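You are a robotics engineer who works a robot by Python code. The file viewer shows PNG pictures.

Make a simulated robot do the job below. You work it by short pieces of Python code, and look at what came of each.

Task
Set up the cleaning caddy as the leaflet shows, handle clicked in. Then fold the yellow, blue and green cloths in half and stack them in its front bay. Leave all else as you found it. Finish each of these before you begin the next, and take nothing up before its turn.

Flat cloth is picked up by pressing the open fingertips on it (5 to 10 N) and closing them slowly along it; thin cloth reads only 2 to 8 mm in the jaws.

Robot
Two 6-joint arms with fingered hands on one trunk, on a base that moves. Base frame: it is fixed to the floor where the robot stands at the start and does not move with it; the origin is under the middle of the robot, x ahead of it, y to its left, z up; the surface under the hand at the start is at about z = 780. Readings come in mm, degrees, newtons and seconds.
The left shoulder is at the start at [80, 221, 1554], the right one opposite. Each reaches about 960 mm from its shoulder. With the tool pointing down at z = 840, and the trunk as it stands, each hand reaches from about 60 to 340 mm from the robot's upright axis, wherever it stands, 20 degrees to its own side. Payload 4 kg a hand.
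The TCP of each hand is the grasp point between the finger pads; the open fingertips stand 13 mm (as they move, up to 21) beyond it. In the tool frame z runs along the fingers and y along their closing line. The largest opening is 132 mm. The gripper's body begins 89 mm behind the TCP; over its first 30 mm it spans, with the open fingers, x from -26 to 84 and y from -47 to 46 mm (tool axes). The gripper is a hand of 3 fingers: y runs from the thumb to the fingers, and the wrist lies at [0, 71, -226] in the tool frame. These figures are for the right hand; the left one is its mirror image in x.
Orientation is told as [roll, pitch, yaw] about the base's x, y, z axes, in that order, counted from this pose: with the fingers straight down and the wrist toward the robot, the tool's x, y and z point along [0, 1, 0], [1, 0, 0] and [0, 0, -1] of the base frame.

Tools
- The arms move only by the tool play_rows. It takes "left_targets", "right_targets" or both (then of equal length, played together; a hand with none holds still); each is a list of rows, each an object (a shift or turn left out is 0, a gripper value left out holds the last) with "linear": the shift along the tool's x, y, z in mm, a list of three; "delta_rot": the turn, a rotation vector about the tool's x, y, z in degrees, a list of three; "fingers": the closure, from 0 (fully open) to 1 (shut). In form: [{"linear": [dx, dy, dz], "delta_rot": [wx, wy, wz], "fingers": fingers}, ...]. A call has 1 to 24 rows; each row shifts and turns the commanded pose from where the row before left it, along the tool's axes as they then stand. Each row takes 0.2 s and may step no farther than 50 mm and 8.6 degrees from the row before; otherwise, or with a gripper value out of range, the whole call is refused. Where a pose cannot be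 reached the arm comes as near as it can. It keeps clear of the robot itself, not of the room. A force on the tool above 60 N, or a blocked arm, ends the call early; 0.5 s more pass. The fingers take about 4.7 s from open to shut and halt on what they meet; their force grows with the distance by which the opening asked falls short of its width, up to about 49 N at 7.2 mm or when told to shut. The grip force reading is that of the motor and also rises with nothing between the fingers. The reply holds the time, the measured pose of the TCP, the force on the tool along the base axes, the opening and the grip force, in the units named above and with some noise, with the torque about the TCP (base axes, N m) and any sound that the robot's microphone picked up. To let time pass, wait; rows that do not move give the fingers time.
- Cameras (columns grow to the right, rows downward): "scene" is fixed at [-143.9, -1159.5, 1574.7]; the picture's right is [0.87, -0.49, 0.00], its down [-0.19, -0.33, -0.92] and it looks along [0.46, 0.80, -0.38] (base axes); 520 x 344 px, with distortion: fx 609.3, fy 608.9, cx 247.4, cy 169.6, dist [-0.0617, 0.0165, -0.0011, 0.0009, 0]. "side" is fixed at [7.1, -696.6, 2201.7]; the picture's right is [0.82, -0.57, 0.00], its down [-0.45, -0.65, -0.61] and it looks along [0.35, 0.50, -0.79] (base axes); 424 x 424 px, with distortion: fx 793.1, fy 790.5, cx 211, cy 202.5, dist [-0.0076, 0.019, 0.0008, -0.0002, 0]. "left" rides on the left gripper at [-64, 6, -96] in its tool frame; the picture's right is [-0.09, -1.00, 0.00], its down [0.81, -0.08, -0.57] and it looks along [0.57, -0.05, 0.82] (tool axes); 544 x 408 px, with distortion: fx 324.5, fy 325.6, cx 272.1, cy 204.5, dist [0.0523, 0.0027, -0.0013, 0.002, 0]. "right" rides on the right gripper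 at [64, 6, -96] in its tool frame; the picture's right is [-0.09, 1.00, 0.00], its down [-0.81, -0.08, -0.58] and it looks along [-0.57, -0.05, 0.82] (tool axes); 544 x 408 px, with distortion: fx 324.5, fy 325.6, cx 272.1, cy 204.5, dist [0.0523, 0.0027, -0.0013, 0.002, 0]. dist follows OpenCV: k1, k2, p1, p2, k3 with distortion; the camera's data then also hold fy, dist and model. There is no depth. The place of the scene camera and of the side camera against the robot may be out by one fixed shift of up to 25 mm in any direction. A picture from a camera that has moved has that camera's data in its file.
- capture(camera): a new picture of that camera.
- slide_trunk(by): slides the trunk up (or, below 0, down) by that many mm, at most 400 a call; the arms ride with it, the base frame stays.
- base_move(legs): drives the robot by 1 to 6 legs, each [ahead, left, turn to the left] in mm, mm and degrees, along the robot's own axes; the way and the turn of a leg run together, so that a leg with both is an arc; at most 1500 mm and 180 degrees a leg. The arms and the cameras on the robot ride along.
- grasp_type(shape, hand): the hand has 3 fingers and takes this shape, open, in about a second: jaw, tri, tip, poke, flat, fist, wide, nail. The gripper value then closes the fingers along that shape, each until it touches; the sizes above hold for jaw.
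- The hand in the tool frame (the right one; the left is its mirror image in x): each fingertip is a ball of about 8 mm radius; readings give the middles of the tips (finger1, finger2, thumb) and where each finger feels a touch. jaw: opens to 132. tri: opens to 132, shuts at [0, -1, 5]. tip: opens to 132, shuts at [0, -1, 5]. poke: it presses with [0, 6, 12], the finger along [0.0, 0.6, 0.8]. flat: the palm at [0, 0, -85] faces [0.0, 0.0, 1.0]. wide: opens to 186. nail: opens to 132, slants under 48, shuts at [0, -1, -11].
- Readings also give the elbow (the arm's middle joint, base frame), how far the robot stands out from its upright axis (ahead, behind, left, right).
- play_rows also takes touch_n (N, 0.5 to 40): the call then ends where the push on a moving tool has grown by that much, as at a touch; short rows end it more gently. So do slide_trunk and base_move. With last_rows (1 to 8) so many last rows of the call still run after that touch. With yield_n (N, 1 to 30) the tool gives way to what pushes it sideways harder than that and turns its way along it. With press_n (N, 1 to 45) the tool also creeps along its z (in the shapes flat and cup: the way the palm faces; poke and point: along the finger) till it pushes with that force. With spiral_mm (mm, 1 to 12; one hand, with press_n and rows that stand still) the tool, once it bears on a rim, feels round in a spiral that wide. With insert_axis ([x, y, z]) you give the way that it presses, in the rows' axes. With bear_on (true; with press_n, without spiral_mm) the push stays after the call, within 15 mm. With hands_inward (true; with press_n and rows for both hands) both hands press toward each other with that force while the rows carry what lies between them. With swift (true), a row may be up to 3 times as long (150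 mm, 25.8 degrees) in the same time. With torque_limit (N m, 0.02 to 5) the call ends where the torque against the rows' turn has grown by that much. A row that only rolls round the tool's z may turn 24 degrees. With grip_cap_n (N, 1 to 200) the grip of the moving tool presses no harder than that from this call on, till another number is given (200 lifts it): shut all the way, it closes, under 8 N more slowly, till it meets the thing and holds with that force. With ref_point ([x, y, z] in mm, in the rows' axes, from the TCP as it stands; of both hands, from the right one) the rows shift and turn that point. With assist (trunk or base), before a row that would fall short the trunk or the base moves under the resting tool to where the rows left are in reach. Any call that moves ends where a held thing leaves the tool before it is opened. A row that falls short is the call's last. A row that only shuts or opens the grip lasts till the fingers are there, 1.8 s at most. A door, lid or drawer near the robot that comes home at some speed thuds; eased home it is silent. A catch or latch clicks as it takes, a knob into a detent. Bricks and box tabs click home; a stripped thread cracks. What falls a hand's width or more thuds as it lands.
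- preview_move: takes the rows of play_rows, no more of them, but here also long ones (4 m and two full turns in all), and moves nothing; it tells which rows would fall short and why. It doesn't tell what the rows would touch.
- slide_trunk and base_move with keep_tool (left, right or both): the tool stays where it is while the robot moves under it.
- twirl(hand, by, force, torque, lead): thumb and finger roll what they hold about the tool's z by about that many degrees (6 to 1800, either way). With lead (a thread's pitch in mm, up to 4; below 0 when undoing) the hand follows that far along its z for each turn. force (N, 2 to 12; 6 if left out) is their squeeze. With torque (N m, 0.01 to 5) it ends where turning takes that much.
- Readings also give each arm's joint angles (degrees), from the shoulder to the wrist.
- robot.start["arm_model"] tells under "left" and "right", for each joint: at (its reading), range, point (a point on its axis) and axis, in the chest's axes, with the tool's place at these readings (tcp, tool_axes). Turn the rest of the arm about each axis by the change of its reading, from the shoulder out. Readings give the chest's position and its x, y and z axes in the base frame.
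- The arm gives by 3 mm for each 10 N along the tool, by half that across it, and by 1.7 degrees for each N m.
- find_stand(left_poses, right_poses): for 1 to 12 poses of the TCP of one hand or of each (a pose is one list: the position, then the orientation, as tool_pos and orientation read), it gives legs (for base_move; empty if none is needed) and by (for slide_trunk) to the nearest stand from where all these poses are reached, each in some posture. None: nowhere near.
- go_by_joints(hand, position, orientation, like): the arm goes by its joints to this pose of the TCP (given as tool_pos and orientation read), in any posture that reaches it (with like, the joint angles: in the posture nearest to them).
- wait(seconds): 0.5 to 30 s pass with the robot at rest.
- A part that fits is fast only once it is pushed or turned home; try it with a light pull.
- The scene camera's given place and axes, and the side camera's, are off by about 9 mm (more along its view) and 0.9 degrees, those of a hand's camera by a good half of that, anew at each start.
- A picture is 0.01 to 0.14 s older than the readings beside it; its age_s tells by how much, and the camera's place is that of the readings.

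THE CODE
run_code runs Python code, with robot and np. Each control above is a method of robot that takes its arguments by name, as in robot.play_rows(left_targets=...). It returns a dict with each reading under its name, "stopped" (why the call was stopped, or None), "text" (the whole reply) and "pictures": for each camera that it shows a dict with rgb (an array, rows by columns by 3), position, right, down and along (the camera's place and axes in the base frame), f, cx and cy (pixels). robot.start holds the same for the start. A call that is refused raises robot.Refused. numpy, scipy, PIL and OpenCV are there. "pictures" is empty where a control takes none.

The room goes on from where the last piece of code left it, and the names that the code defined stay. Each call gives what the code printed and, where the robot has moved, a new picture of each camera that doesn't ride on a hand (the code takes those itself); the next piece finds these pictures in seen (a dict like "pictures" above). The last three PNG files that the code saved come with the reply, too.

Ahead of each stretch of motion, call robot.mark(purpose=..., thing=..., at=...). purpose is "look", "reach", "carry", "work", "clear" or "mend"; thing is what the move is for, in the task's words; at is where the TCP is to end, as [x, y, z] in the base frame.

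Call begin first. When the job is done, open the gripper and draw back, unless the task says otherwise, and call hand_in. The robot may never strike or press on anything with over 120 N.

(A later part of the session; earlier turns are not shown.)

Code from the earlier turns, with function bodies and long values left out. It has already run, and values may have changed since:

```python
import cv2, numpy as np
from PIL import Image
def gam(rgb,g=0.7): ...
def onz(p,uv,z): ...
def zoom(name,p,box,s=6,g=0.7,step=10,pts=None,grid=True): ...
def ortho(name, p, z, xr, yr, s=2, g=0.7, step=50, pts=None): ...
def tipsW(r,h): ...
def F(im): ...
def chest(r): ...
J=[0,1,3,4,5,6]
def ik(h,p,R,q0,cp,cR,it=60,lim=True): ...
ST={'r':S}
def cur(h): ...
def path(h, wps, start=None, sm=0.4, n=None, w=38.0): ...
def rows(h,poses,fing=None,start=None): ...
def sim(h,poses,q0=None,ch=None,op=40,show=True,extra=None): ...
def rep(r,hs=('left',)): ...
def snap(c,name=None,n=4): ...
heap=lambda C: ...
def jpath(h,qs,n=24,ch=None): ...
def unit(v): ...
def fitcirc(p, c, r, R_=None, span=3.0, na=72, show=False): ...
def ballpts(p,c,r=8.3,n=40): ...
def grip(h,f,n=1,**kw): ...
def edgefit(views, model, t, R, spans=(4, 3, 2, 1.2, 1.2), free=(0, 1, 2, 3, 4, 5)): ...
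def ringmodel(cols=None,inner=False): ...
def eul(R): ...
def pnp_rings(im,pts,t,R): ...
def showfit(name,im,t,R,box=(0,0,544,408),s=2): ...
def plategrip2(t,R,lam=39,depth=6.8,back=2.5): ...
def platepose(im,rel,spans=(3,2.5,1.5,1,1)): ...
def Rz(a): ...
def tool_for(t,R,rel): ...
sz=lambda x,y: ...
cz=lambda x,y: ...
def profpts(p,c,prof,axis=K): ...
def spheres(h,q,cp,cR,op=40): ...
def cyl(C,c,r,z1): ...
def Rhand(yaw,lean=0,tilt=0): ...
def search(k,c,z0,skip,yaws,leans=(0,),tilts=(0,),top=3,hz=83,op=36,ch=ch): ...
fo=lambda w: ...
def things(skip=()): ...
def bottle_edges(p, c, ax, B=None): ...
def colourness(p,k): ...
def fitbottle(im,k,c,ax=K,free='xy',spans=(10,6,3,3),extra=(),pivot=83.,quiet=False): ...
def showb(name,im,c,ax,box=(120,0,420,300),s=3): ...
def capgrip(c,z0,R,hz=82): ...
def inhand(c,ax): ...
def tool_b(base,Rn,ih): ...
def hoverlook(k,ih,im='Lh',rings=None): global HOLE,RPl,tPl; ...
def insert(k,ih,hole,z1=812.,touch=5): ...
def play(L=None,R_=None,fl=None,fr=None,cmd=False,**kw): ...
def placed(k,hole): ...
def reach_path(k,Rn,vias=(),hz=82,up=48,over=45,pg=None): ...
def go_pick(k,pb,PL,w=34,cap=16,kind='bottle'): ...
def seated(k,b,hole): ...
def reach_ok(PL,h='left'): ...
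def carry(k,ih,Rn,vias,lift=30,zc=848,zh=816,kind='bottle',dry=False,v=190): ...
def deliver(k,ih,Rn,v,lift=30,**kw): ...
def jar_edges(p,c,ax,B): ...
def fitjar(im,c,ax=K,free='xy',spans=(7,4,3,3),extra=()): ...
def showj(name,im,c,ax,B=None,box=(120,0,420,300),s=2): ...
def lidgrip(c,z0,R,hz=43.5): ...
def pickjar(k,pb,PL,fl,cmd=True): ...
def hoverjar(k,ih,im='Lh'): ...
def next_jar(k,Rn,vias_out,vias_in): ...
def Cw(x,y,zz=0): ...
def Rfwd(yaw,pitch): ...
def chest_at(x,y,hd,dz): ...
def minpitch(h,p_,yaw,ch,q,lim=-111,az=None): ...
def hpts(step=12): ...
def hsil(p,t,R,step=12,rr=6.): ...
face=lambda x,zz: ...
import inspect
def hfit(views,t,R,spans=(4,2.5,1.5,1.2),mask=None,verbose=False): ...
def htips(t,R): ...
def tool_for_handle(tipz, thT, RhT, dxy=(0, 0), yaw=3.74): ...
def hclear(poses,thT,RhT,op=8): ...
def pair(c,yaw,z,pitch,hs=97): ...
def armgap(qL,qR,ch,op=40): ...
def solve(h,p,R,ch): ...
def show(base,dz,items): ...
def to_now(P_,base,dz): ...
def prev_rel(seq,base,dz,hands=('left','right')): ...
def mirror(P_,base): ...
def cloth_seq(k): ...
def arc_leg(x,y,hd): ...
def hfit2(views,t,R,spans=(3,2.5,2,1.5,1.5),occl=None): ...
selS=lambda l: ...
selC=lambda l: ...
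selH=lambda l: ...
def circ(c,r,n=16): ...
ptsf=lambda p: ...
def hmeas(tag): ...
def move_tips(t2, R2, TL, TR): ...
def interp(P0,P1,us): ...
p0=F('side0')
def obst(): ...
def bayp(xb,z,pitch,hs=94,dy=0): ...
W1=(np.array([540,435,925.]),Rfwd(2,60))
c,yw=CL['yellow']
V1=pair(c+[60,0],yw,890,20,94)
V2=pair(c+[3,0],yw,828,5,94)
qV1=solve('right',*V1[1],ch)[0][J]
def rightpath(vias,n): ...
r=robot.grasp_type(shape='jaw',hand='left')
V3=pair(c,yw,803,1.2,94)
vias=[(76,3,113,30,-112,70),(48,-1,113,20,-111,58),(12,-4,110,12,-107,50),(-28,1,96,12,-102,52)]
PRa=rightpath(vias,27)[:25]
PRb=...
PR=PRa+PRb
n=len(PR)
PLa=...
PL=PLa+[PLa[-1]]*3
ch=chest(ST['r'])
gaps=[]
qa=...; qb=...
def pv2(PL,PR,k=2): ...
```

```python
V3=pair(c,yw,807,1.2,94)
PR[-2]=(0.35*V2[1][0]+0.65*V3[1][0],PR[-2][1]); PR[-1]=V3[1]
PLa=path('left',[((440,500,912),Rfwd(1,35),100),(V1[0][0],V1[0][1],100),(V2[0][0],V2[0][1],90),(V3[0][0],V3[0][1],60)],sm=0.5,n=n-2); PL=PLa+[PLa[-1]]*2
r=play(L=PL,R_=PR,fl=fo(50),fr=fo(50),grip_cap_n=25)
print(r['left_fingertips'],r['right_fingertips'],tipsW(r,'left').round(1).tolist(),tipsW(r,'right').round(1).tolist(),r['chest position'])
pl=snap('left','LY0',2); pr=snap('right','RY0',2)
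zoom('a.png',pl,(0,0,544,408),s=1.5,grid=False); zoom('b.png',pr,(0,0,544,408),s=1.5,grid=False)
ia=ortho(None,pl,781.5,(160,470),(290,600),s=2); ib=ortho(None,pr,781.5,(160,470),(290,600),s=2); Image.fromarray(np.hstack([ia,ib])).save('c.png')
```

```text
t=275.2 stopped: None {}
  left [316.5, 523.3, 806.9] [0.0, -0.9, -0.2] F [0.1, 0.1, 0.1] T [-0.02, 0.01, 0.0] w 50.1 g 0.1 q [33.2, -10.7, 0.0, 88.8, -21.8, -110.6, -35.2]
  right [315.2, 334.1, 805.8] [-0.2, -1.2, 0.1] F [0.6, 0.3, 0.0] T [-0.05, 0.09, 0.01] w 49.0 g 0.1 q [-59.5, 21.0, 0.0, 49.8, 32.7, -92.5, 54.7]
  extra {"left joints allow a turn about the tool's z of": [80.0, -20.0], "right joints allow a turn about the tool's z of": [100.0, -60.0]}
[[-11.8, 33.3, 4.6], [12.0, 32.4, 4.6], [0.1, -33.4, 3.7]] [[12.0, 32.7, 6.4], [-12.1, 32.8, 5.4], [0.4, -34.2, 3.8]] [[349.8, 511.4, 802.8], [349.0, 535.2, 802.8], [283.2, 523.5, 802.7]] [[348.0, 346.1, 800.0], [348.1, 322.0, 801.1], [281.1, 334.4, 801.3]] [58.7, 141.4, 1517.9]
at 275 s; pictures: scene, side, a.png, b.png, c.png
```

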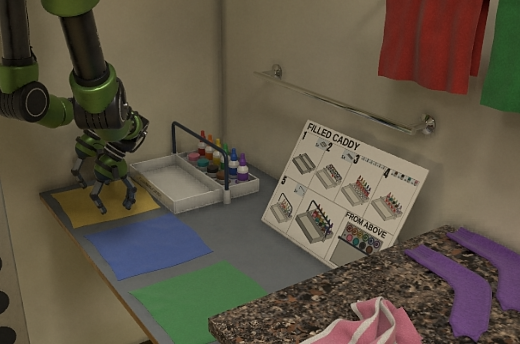

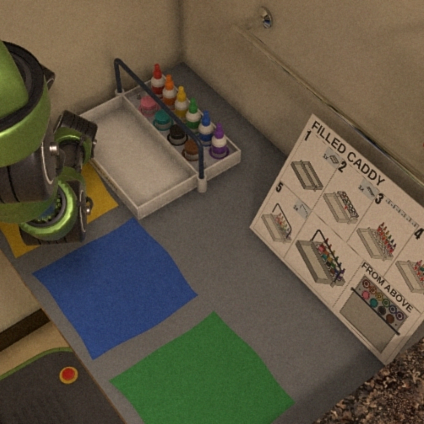

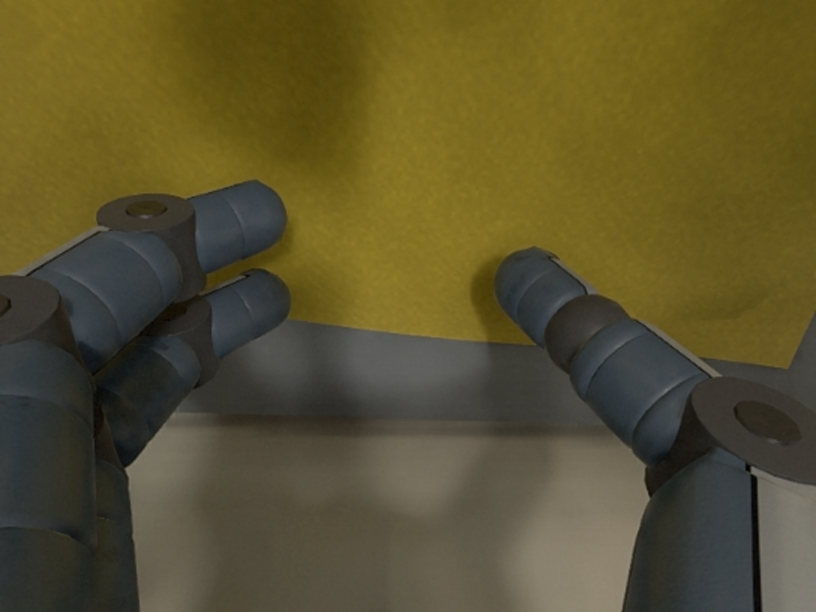

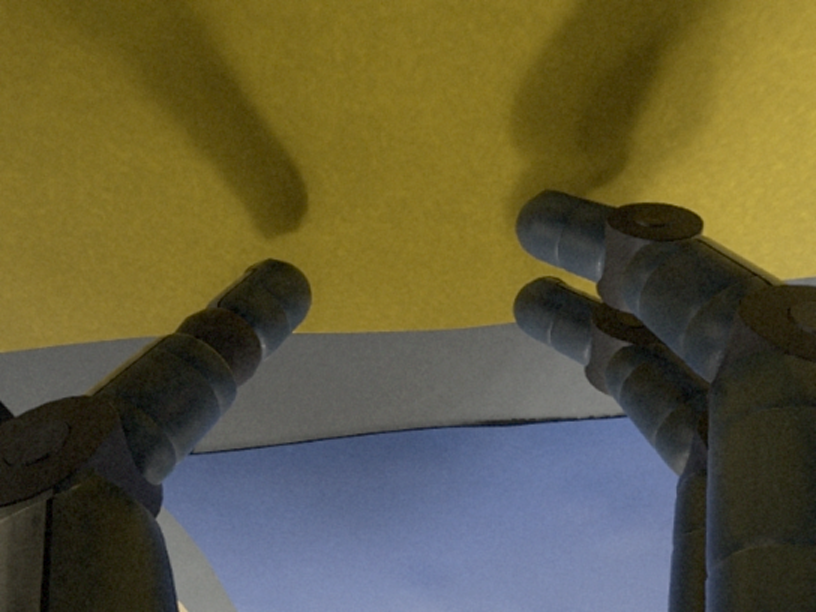

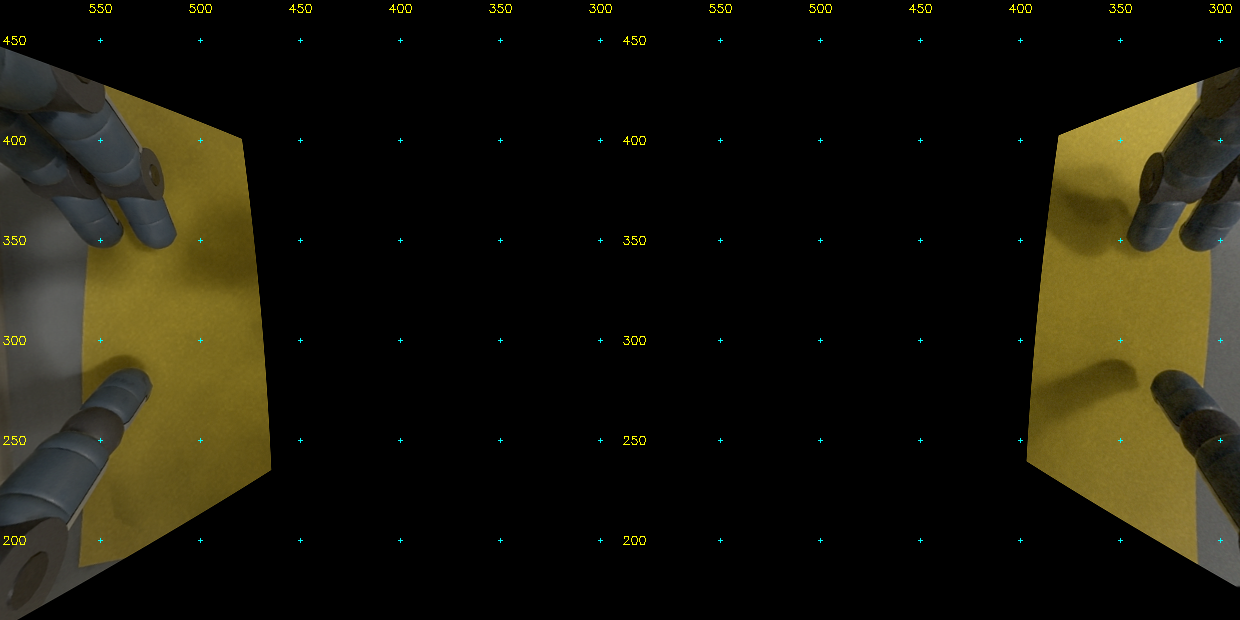

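```python
def pinch(W=50,n0=8,pn=7,cap=25,dL=(0,0),dR=(0,0)):
    ws=[W]*n0+list(np.arange(W-4,4,-4))+[0,0]
    f=[fo(w) for w in ws]; a=cur('left'); b=cur('right')
    a=(a[0]+[dL[0],dL[1],-3],a[1]); b=(b[0]+[dR[0],dR[1],-3],b[1])
    r=play(L=[a]*len(f),R_=[b]*len(f),fl=f,fr=f,press_n=pn,grip_cap_n=cap)
    print(r['left_fingertips'],r['right_fingertips']); return r
def looks(tag):
    pl=snap('left','L'+tag,1); pr=snap('right','R'+tag,1); pc=snap('scene','scene'+tag,2); ps=snap('side','side'+tag,2)
    Image.fromarray(np.hstack([gam(pl['rgb'],0.7),gam(pr['rgb'],0.7)])).save('a.png')
    zoom('b.png',pc,(30,90,290,330),s=4,grid=False); zoom('c.png',ps,(0,40,290,424),s=3,grid=False)
r=pinch(dL=(-1,-1)); looks('Y1')
```

```text
t=278.0 stopped: stopped in row 10 (left hand): the held thing left the tool; the commanded pose is now the measured one {}
  left [317.3, 522.2, 794.9] [0.0, -1.0, -0.2] F [2.0, -1.4, 5.8] T [0.02, 0.04, 0.02] w 39.1 g 0.1 q [33.0, -10.1, 0.0, 86.0, -21.4, -108.7, -34.2]
  right [316.5, 334.5, 793.5] [-0.2, -1.2, 0.1] F [0.6, -0.2, 3.4] T [-0.03, -0.06, 0.02] w 18.0 g 9.6 q [-59.5, 22.9, 0.0, 44.6, 32.6, -89.7, 52.8]
  extra {'left_mean force': [-0.27, 0.02, 3.35], 'right_mean force': [-0.26, -0.38, 3.95], "left joints allow a turn about the tool's z of": [80.0, -180.0], "right joints allow a turn about the tool's z of": [100.0, -60.0], 'stopped in row 10 (left hand)': 'the held thing left the tool; the commanded pose is now the measured one'}
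[[-11.5, 27.8, 5.8], [12.5, 27.2, 5.7], [-0.5, -25.5, 3.3]] [[11.7, 11.6, 2.5], [-11.7, 10.6, 1.4], [1.1, -11.1, 0.7]]
at 279 s; pictures: scene, side, a.png, b.png, c.png
```

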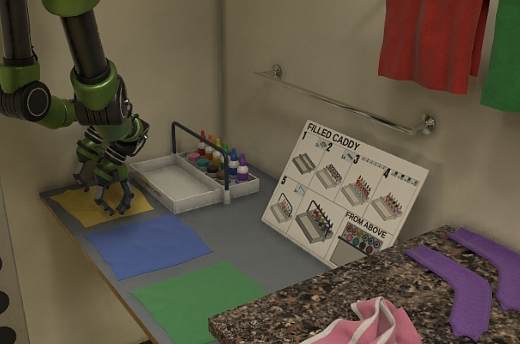

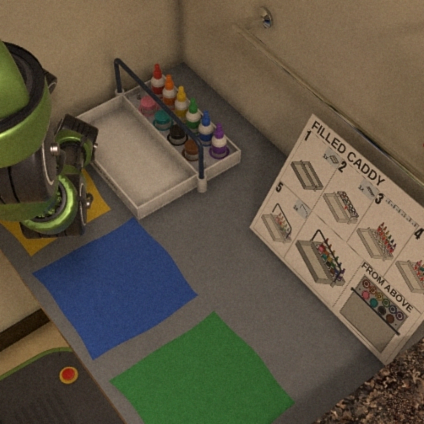

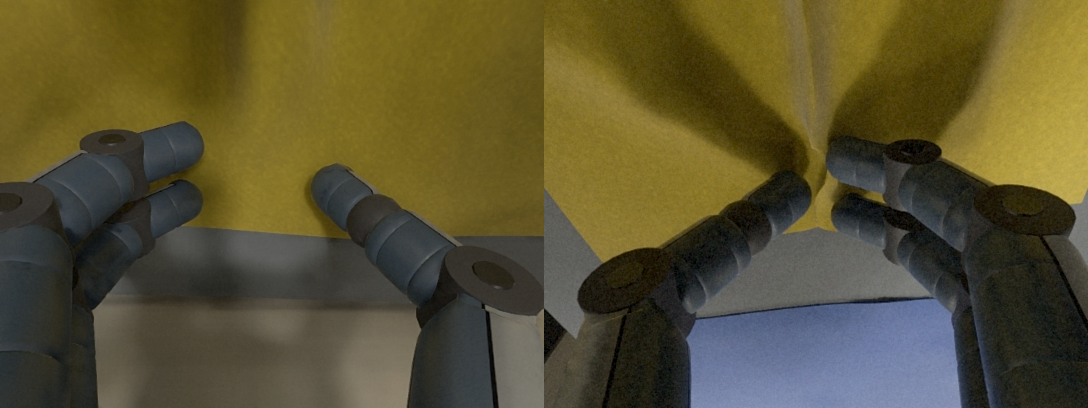

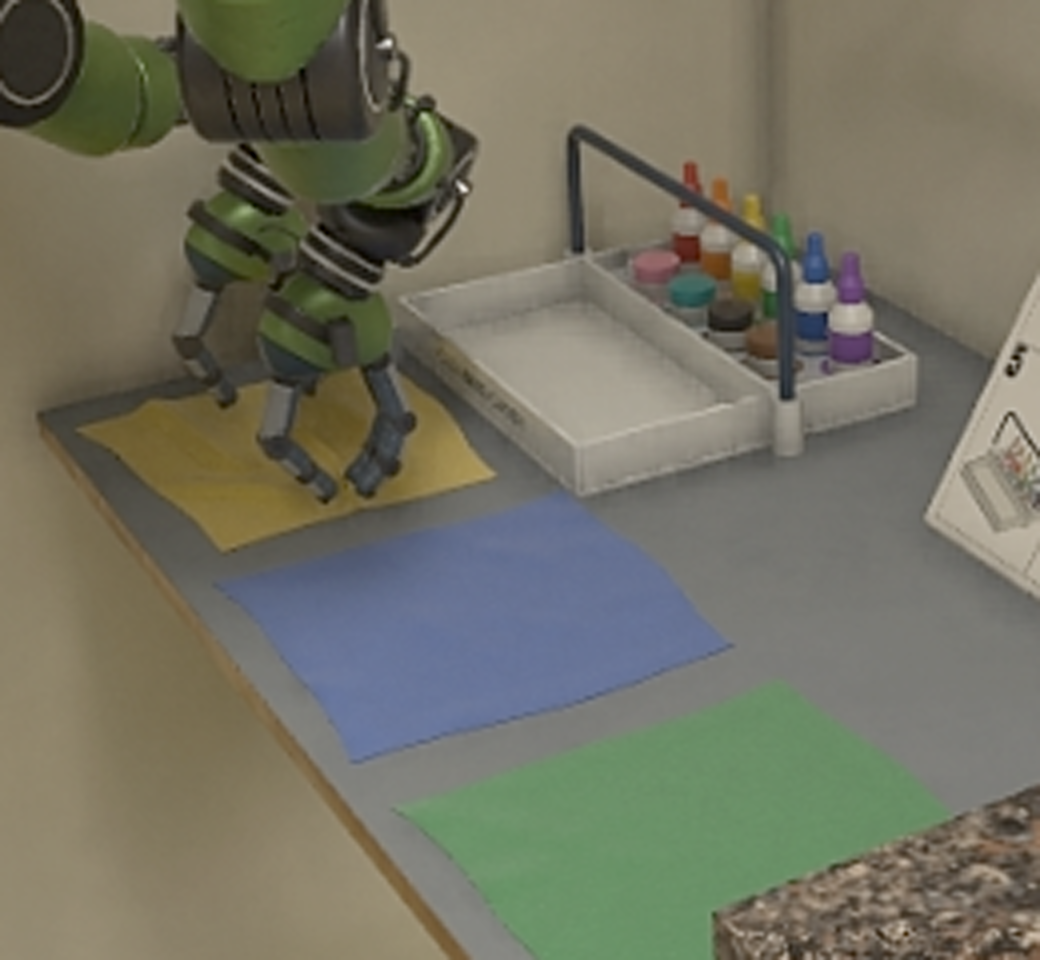

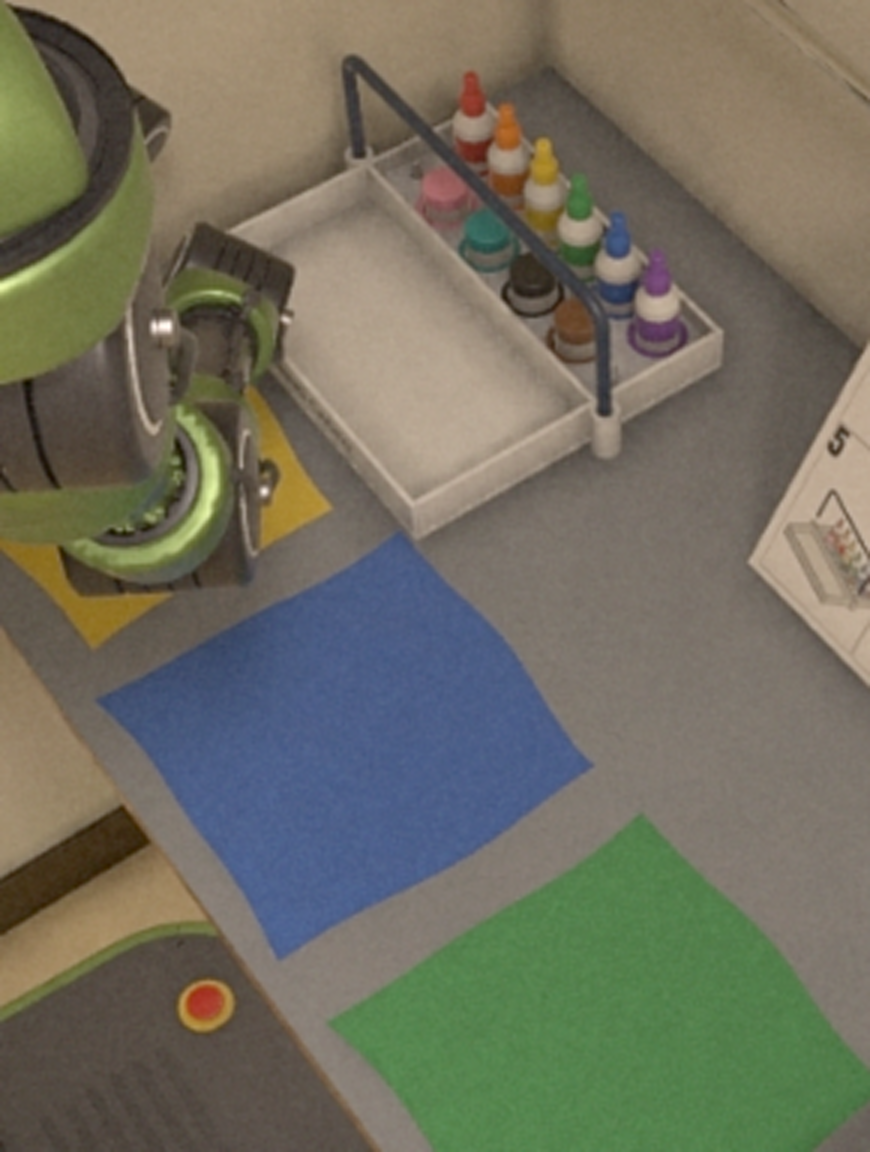

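```python
a=cur('left'); b=cur('right')
wl=[39,39,35,31,27,23,19,15,11,7,0,0]; wr=[14,10,6]+[0]*9
r=play(L=[a]*12,R_=[b]*12,fl=[fo(w) for w in wl],fr=[fo(w) for w in wr],press_n=7,grip_cap_n=25)
print(r['left_fingertips'],r['right_fingertips']); looks('Y2')
```

```text
t=280.3 stopped: stopped in row 2 (left hand): the held thing left the tool; the commanded pose is now the measured one {}
  left [317.1, 522.5, 794.7] [0.0, -1.0, -0.2] F [1.7, -1.1, 6.1] T [0.1, 0.0, -0.02] w 36.9 g 0.0 q [33.0, -10.0, 0.0, 86.0, -21.4, -108.7, -34.2]
  right [315.7, 335.2, 796.0] [-0.2, -1.2, 0.1] F [-0.5, 1.0, 4.2] T [-0.04, 0.07, -0.01] w 8.4 g 23.0 q [-59.5, 22.6, 0.0, 45.5, 32.6, -90.3, 53.2]
  extra {'left_mean force': [0.36, -0.21, 0.4], 'right_mean force': [0.28, -1.72, 7.29], "left joints allow a turn about the tool's z of": [80.0, -180.0], "right joints allow a turn about the tool's z of": [100.0, -60.0], 'stopped in row 2 (left hand)': 'the held thing left the tool; the commanded pose is now the measured one'}
[[-12.0, 27.2, 4.9], [12.1, 26.3, 5.3], [0.2, -24.4, 2.4]] [[12.0, 5.4, 1.7], [-12.4, 7.6, 3.5], [0.5, -5.2, 0.2]]
at 281 s; pictures: scene, side, a.png, b.png, c.png
```

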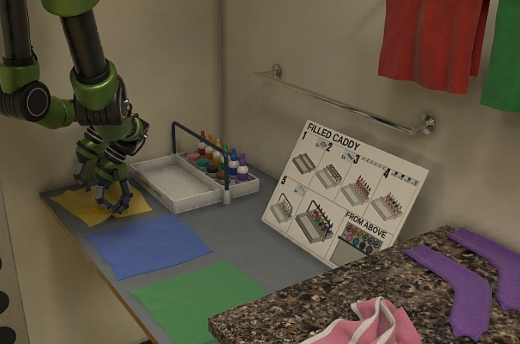

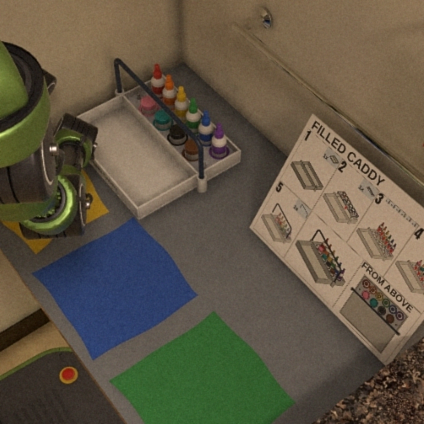

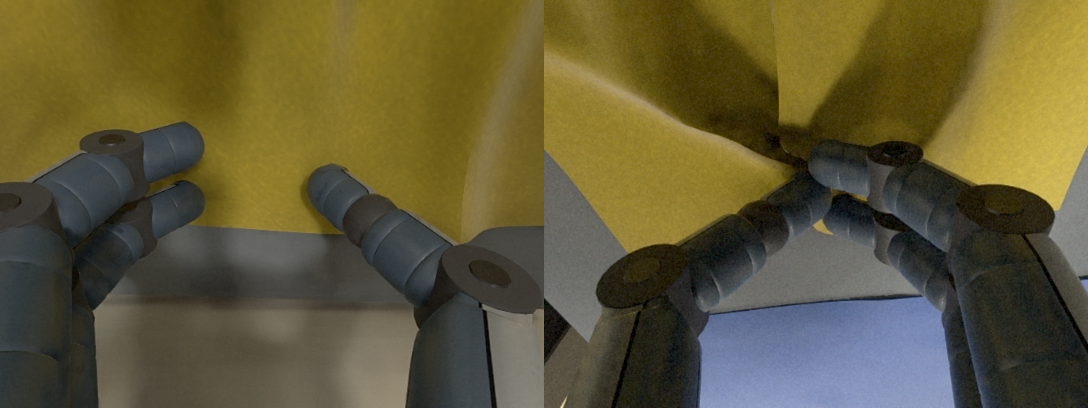

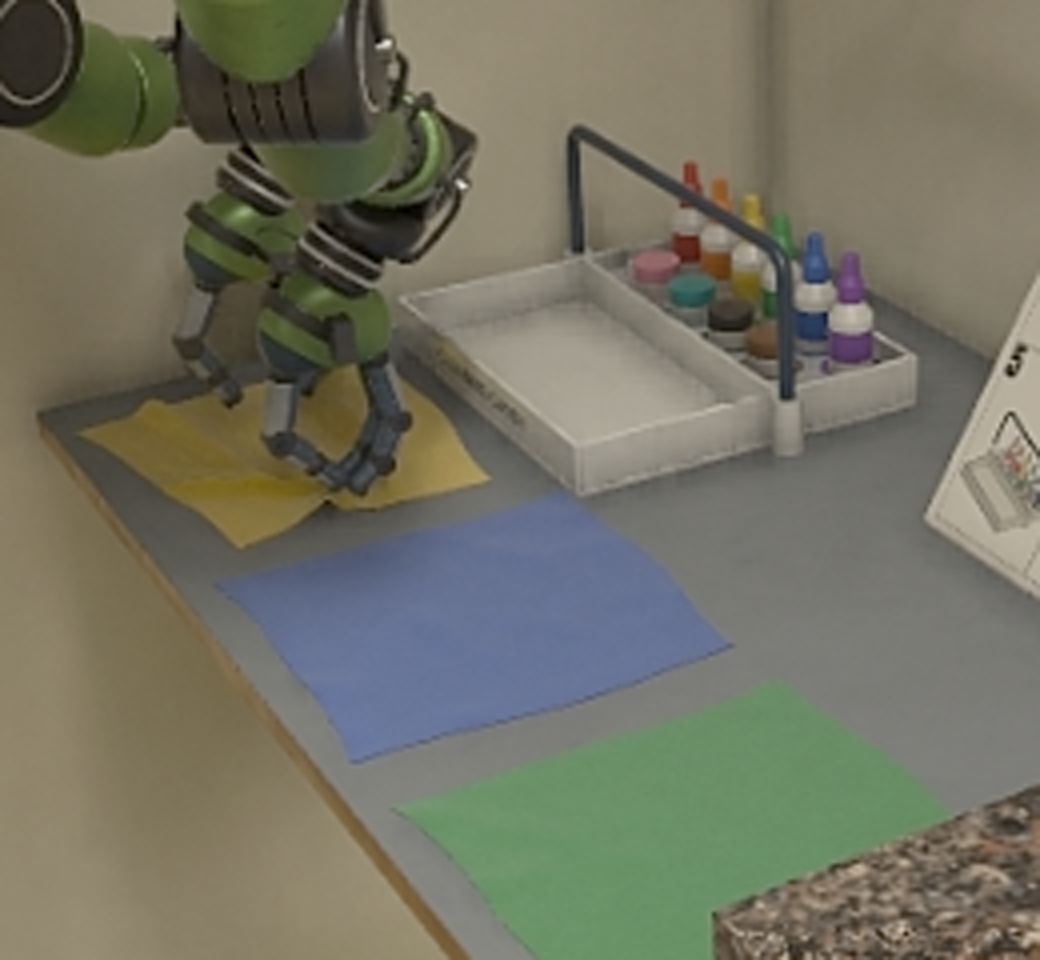

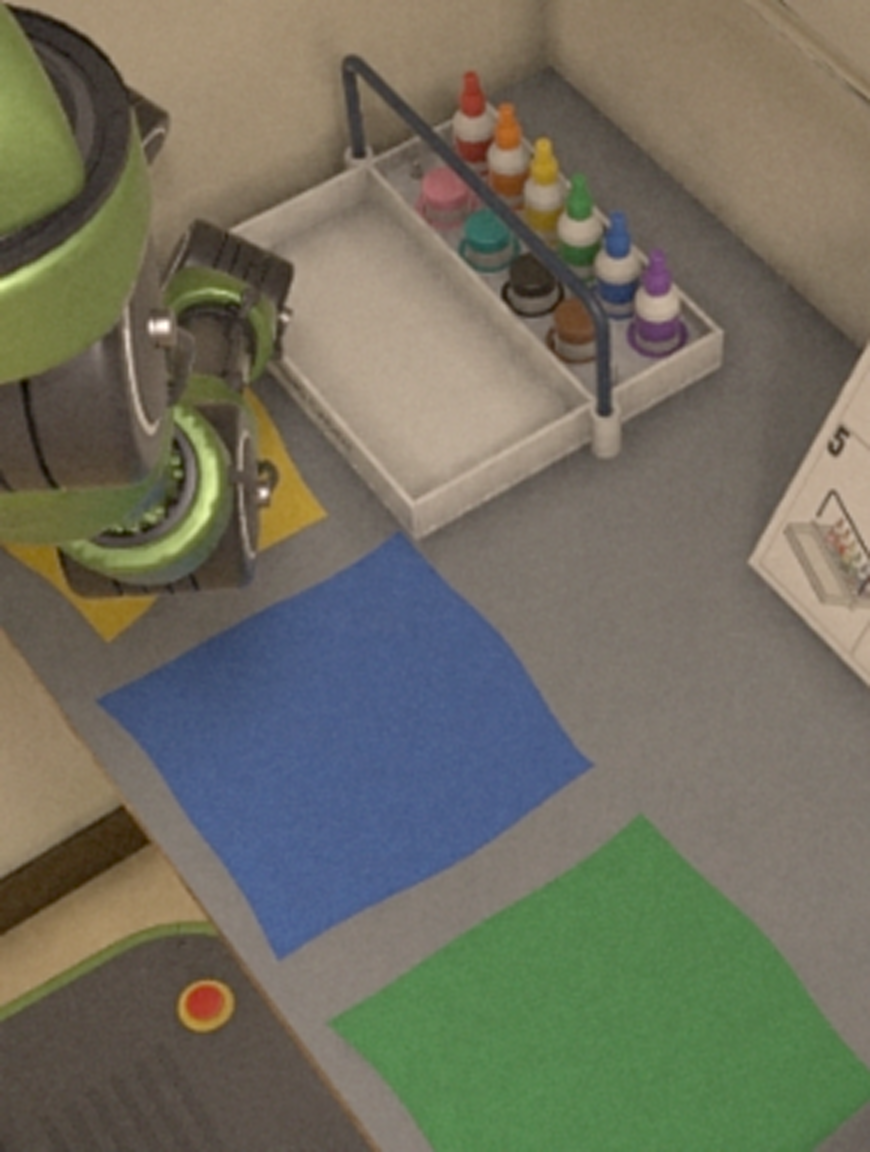

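```python
a=cur('left')
r=play(L=[a]*3,fl=1.0,press_n=7,grip_cap_n=25); rep(r,('right',))
print(r['left_fingertips'],r['right_fingertips']); looks('Y3')
zoom('b.png',F('LY3'),(130,30,430,280),s=3,g=0.55,grid=False); zoom('c.png',F('RY3'),(130,30,430,280),s=3,g=0.55,grid=False)
```

```text
t=283.4 stopped: None {}
  left [316.4, 521.7, 792.5] [-0.1, -1.0, -0.2] F [0.6, -1.7, 5.5] T [-0.06, -0.06, 0.02] w 9.3 g 24.8 q [33.0, -10.0, 0.0, 85.6, -21.3, -108.4, -34.1]
  extra {'left_mean force': [0.41, -1.22, 2.59], 'right_mean force': [0.18, 0.56, 2.45], "left joints allow a turn about the tool's z of": [80.0, -180.0]}
t=283.4 stopped: None {}
  right [315.9, 335.0, 795.6] [-0.2, -1.2, 0.1] F [0.2, 1.0, 2.5] T [-0.08, 0.08, 0.02] w 3.1 g 1.0 q [-59.5, 22.7, 0.0, 45.3, 32.6, -90.2, 53.2]
  extra {'left_mean force': [0.41, -1.22, 2.59], 'right_mean force': [0.18, 0.56, 2.45], "left joints allow a turn about the tool's z of": [80.0, -180.0]}
[[-11.4, -1.2, 3.3], [11.8, 2.7, 1.1], [0.9, -11.1, 0.0]] [[11.6, 7.8, 4.4], [-11.8, 7.7, 3.7], [0.0, -11.1, 4.1]]
at 284 s; pictures: scene, side, a.png, b.png, c.png
```

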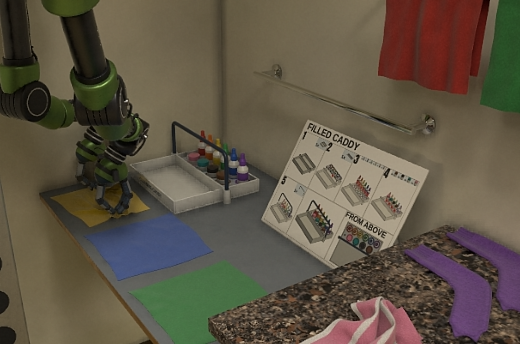

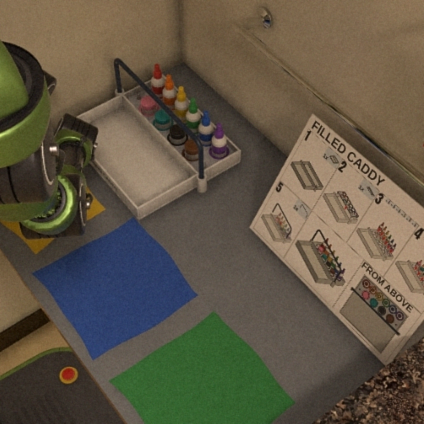

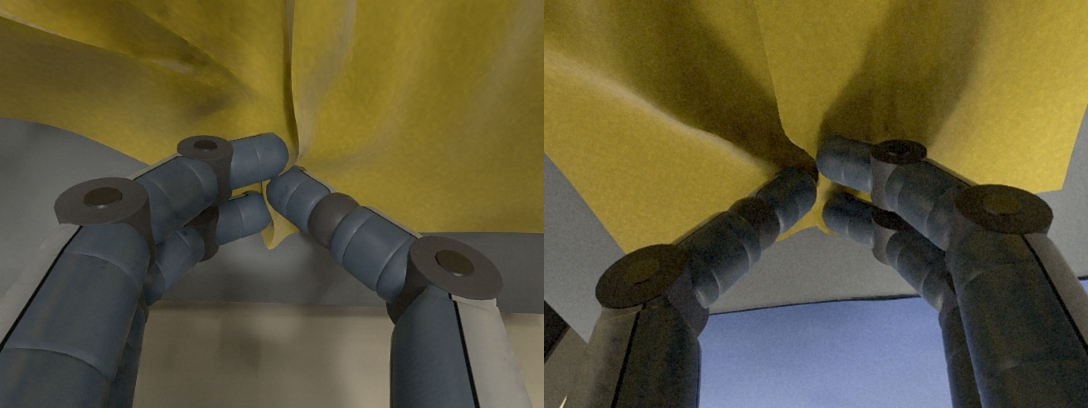

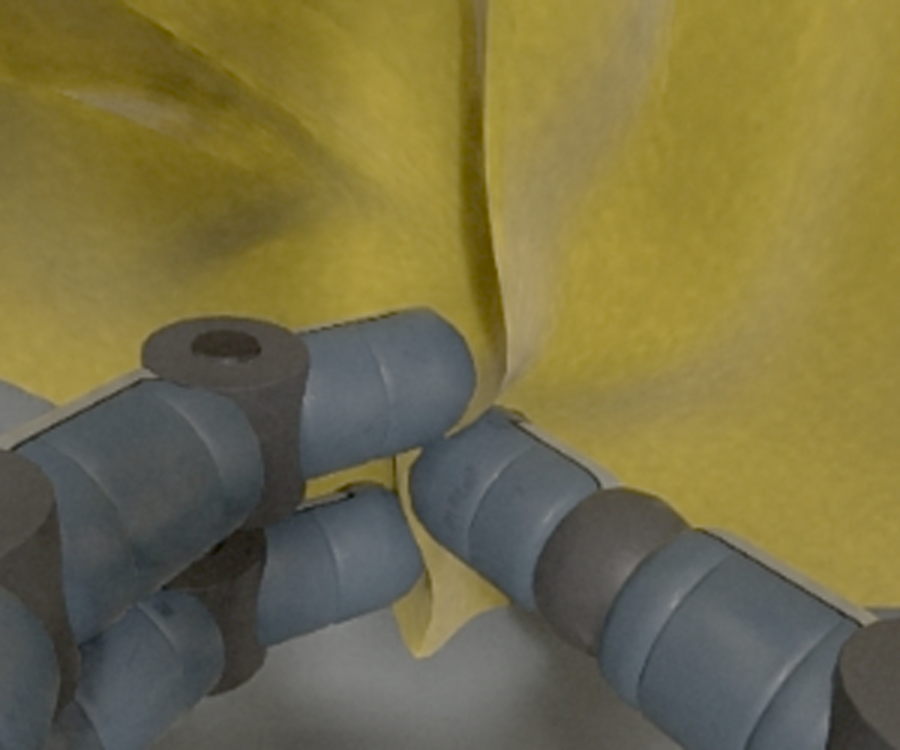

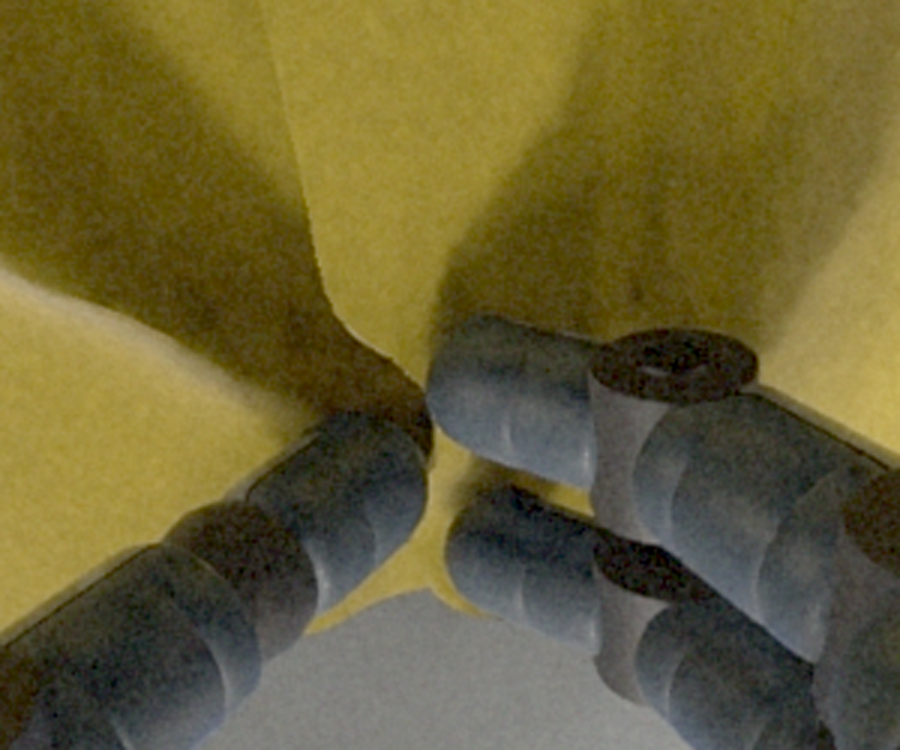

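```python
b=cur('right')
r=play(R_=[b]*2,fr=1.0,press_n=6,grip_cap_n=25); print(r['right_fingertips'])
robot.mark(purpose='work',thing='yellow cloth',at=[350,522,930])
T1=pair(c+[3,0],yw,835,6,93.5)
PL=path('left',[(T1[0][0],T1[0][1],55)],sm=0.3,n=5); PR=path('right',[(T1[1][0],T1[1][1],55)],sm=0.3,n=5)
r=play(L=PL,R_=PR); print(r['left_fingertips'],r['right_fingertips']); looks('Y4')
```

```text
t=284.6 stopped: None {}
  right [316.2, 335.6, 796.1] [-0.1, -1.2, 0.1] F [-0.1, 1.7, 6.8] T [-0.09, 0.07, 0.01] w 1.8 g 25.0 q [-59.5, 22.7, 0.0, 45.3, 32.6, -90.2, 53.1]
  extra {'left_mean force': [1.32, -1.86, 5.69], 'right_mean force': [0.05, 1.6, 7.01], "right joints allow a turn about the tool's z of": [100.0, -60.0]}
[[11.5, 5.0, 4.0], [-12.3, 7.1, 4.5], [-0.2, -5.4, 1.8]]
t=285.9 stopped: stopped in row 5 (right hand): the held thing left the tool; the commanded pose is now the measured one {}
  left [317.9, 522.7, 832.3] [0.3, -5.8, -0.1] F [0.1, -0.5, -0.5] T [0.06, 0.03, -0.03] w 6.5 g 25.0 q [34.9, -14.3, 0.0, 97.1, -20.4, -110.4, -37.4]
  right [317.6, 333.1, 831.0] [-0.4, -5.7, 0.1] F [0.4, 0.3, -0.3] T [-0.07, 0.07, 0.0] w 0.0 g 24.9 q [-61.1, 17.0, 0.0, 61.2, 29.6, -95.7, 59.6]
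  extra {"left joints allow a turn about the tool's z of": [60.0, -10.0], "right joints allow a turn about the tool's z of": [100.0, -60.0], 'stopped in row 5 (right hand)': 'the held thing left the tool; the commanded pose is now the measured one'}
[[-11.8, -0.9, 4.1], [11.8, 2.7, 1.1], [0.3, -10.0, 1.2]] [[12.4, 1.7, 2.9], [-11.7, 2.9, 3.0], [0.0, -0.3, -1.0]]
at 286 s; pictures: scene, side, a.png, b.png, c.png
```

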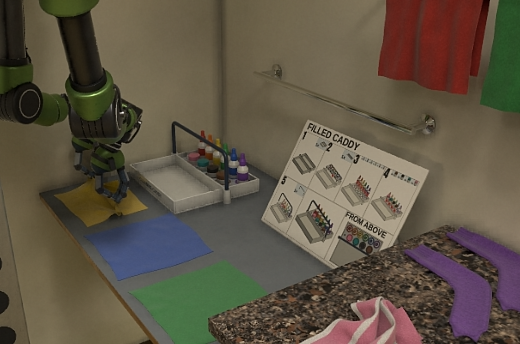

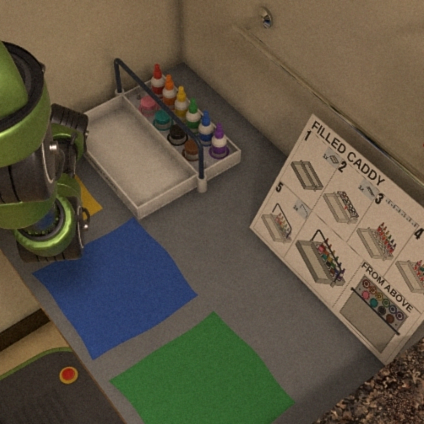

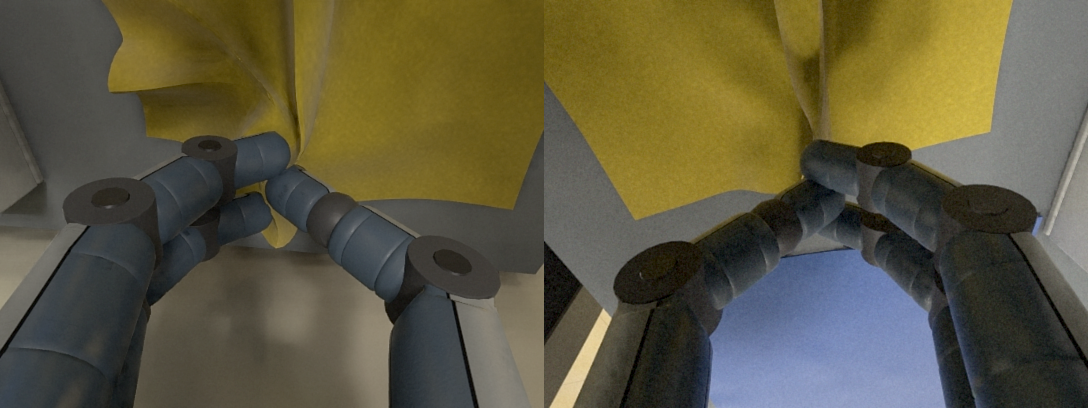

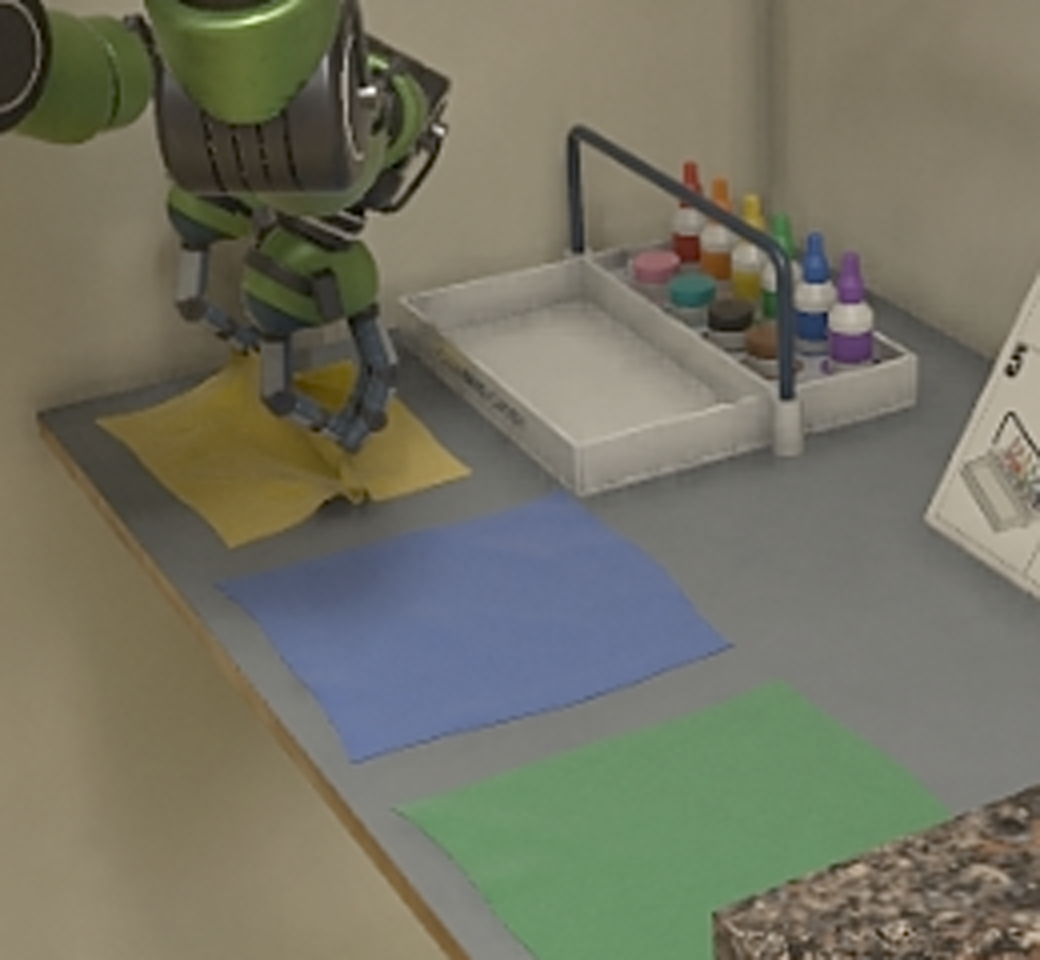

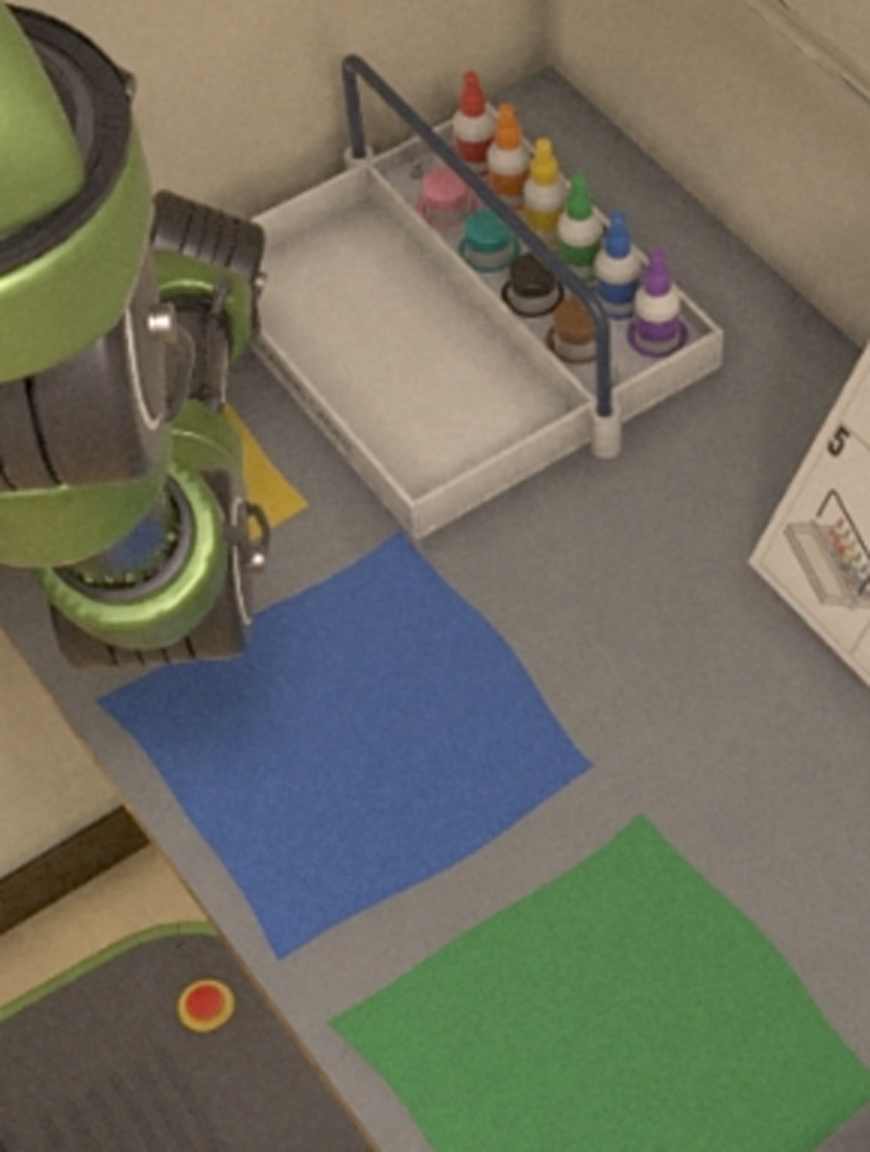

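```python
robot.mark(purpose='mend',thing='yellow cloth',at=[316,340,793])
b=cur('right')
r=play(R_=[b]*2,fr=fo(66))
pr=snap('right','RY5',6); pl=snap('left','LY5',3); pc=snap('scene','sceneY5',8)
zoom('a.png',pr,(0,0,544,408),s=2,g=0.55,step=50)
zoom('b.png',pc,(45,170,155,235),s=10,g=0.7,grid=False)
ia=ortho(None,pl,781.5,(160,470),(280,600),s=2,g=0.55); ib=ortho(None,pr,781.5,(160,470),(280,600),s=2,g=0.55); Image.fromarray(np.hstack([ia,ib])).save('c.png')
```

```text
t=287.2 stopped: None {}
  right [318.1, 333.1, 831.7] [-0.3, -5.7, 0.1] F [0.6, 0.3, -0.4] T [-0.06, 0.09, 0.0] w 66.3 g 0.0 q [-61.1, 17.0, 0.0, 61.3, 29.6, -95.8, 59.6]
  extra {'left_mean force': [-0.19, -0.39, -0.67], 'right_mean force': [0.48, 0.32, -0.27], "right joints allow a turn about the tool's z of": [100.0, -60.0]}
at 287 s; pictures: scene, side, a.png, b.png, c.png
```

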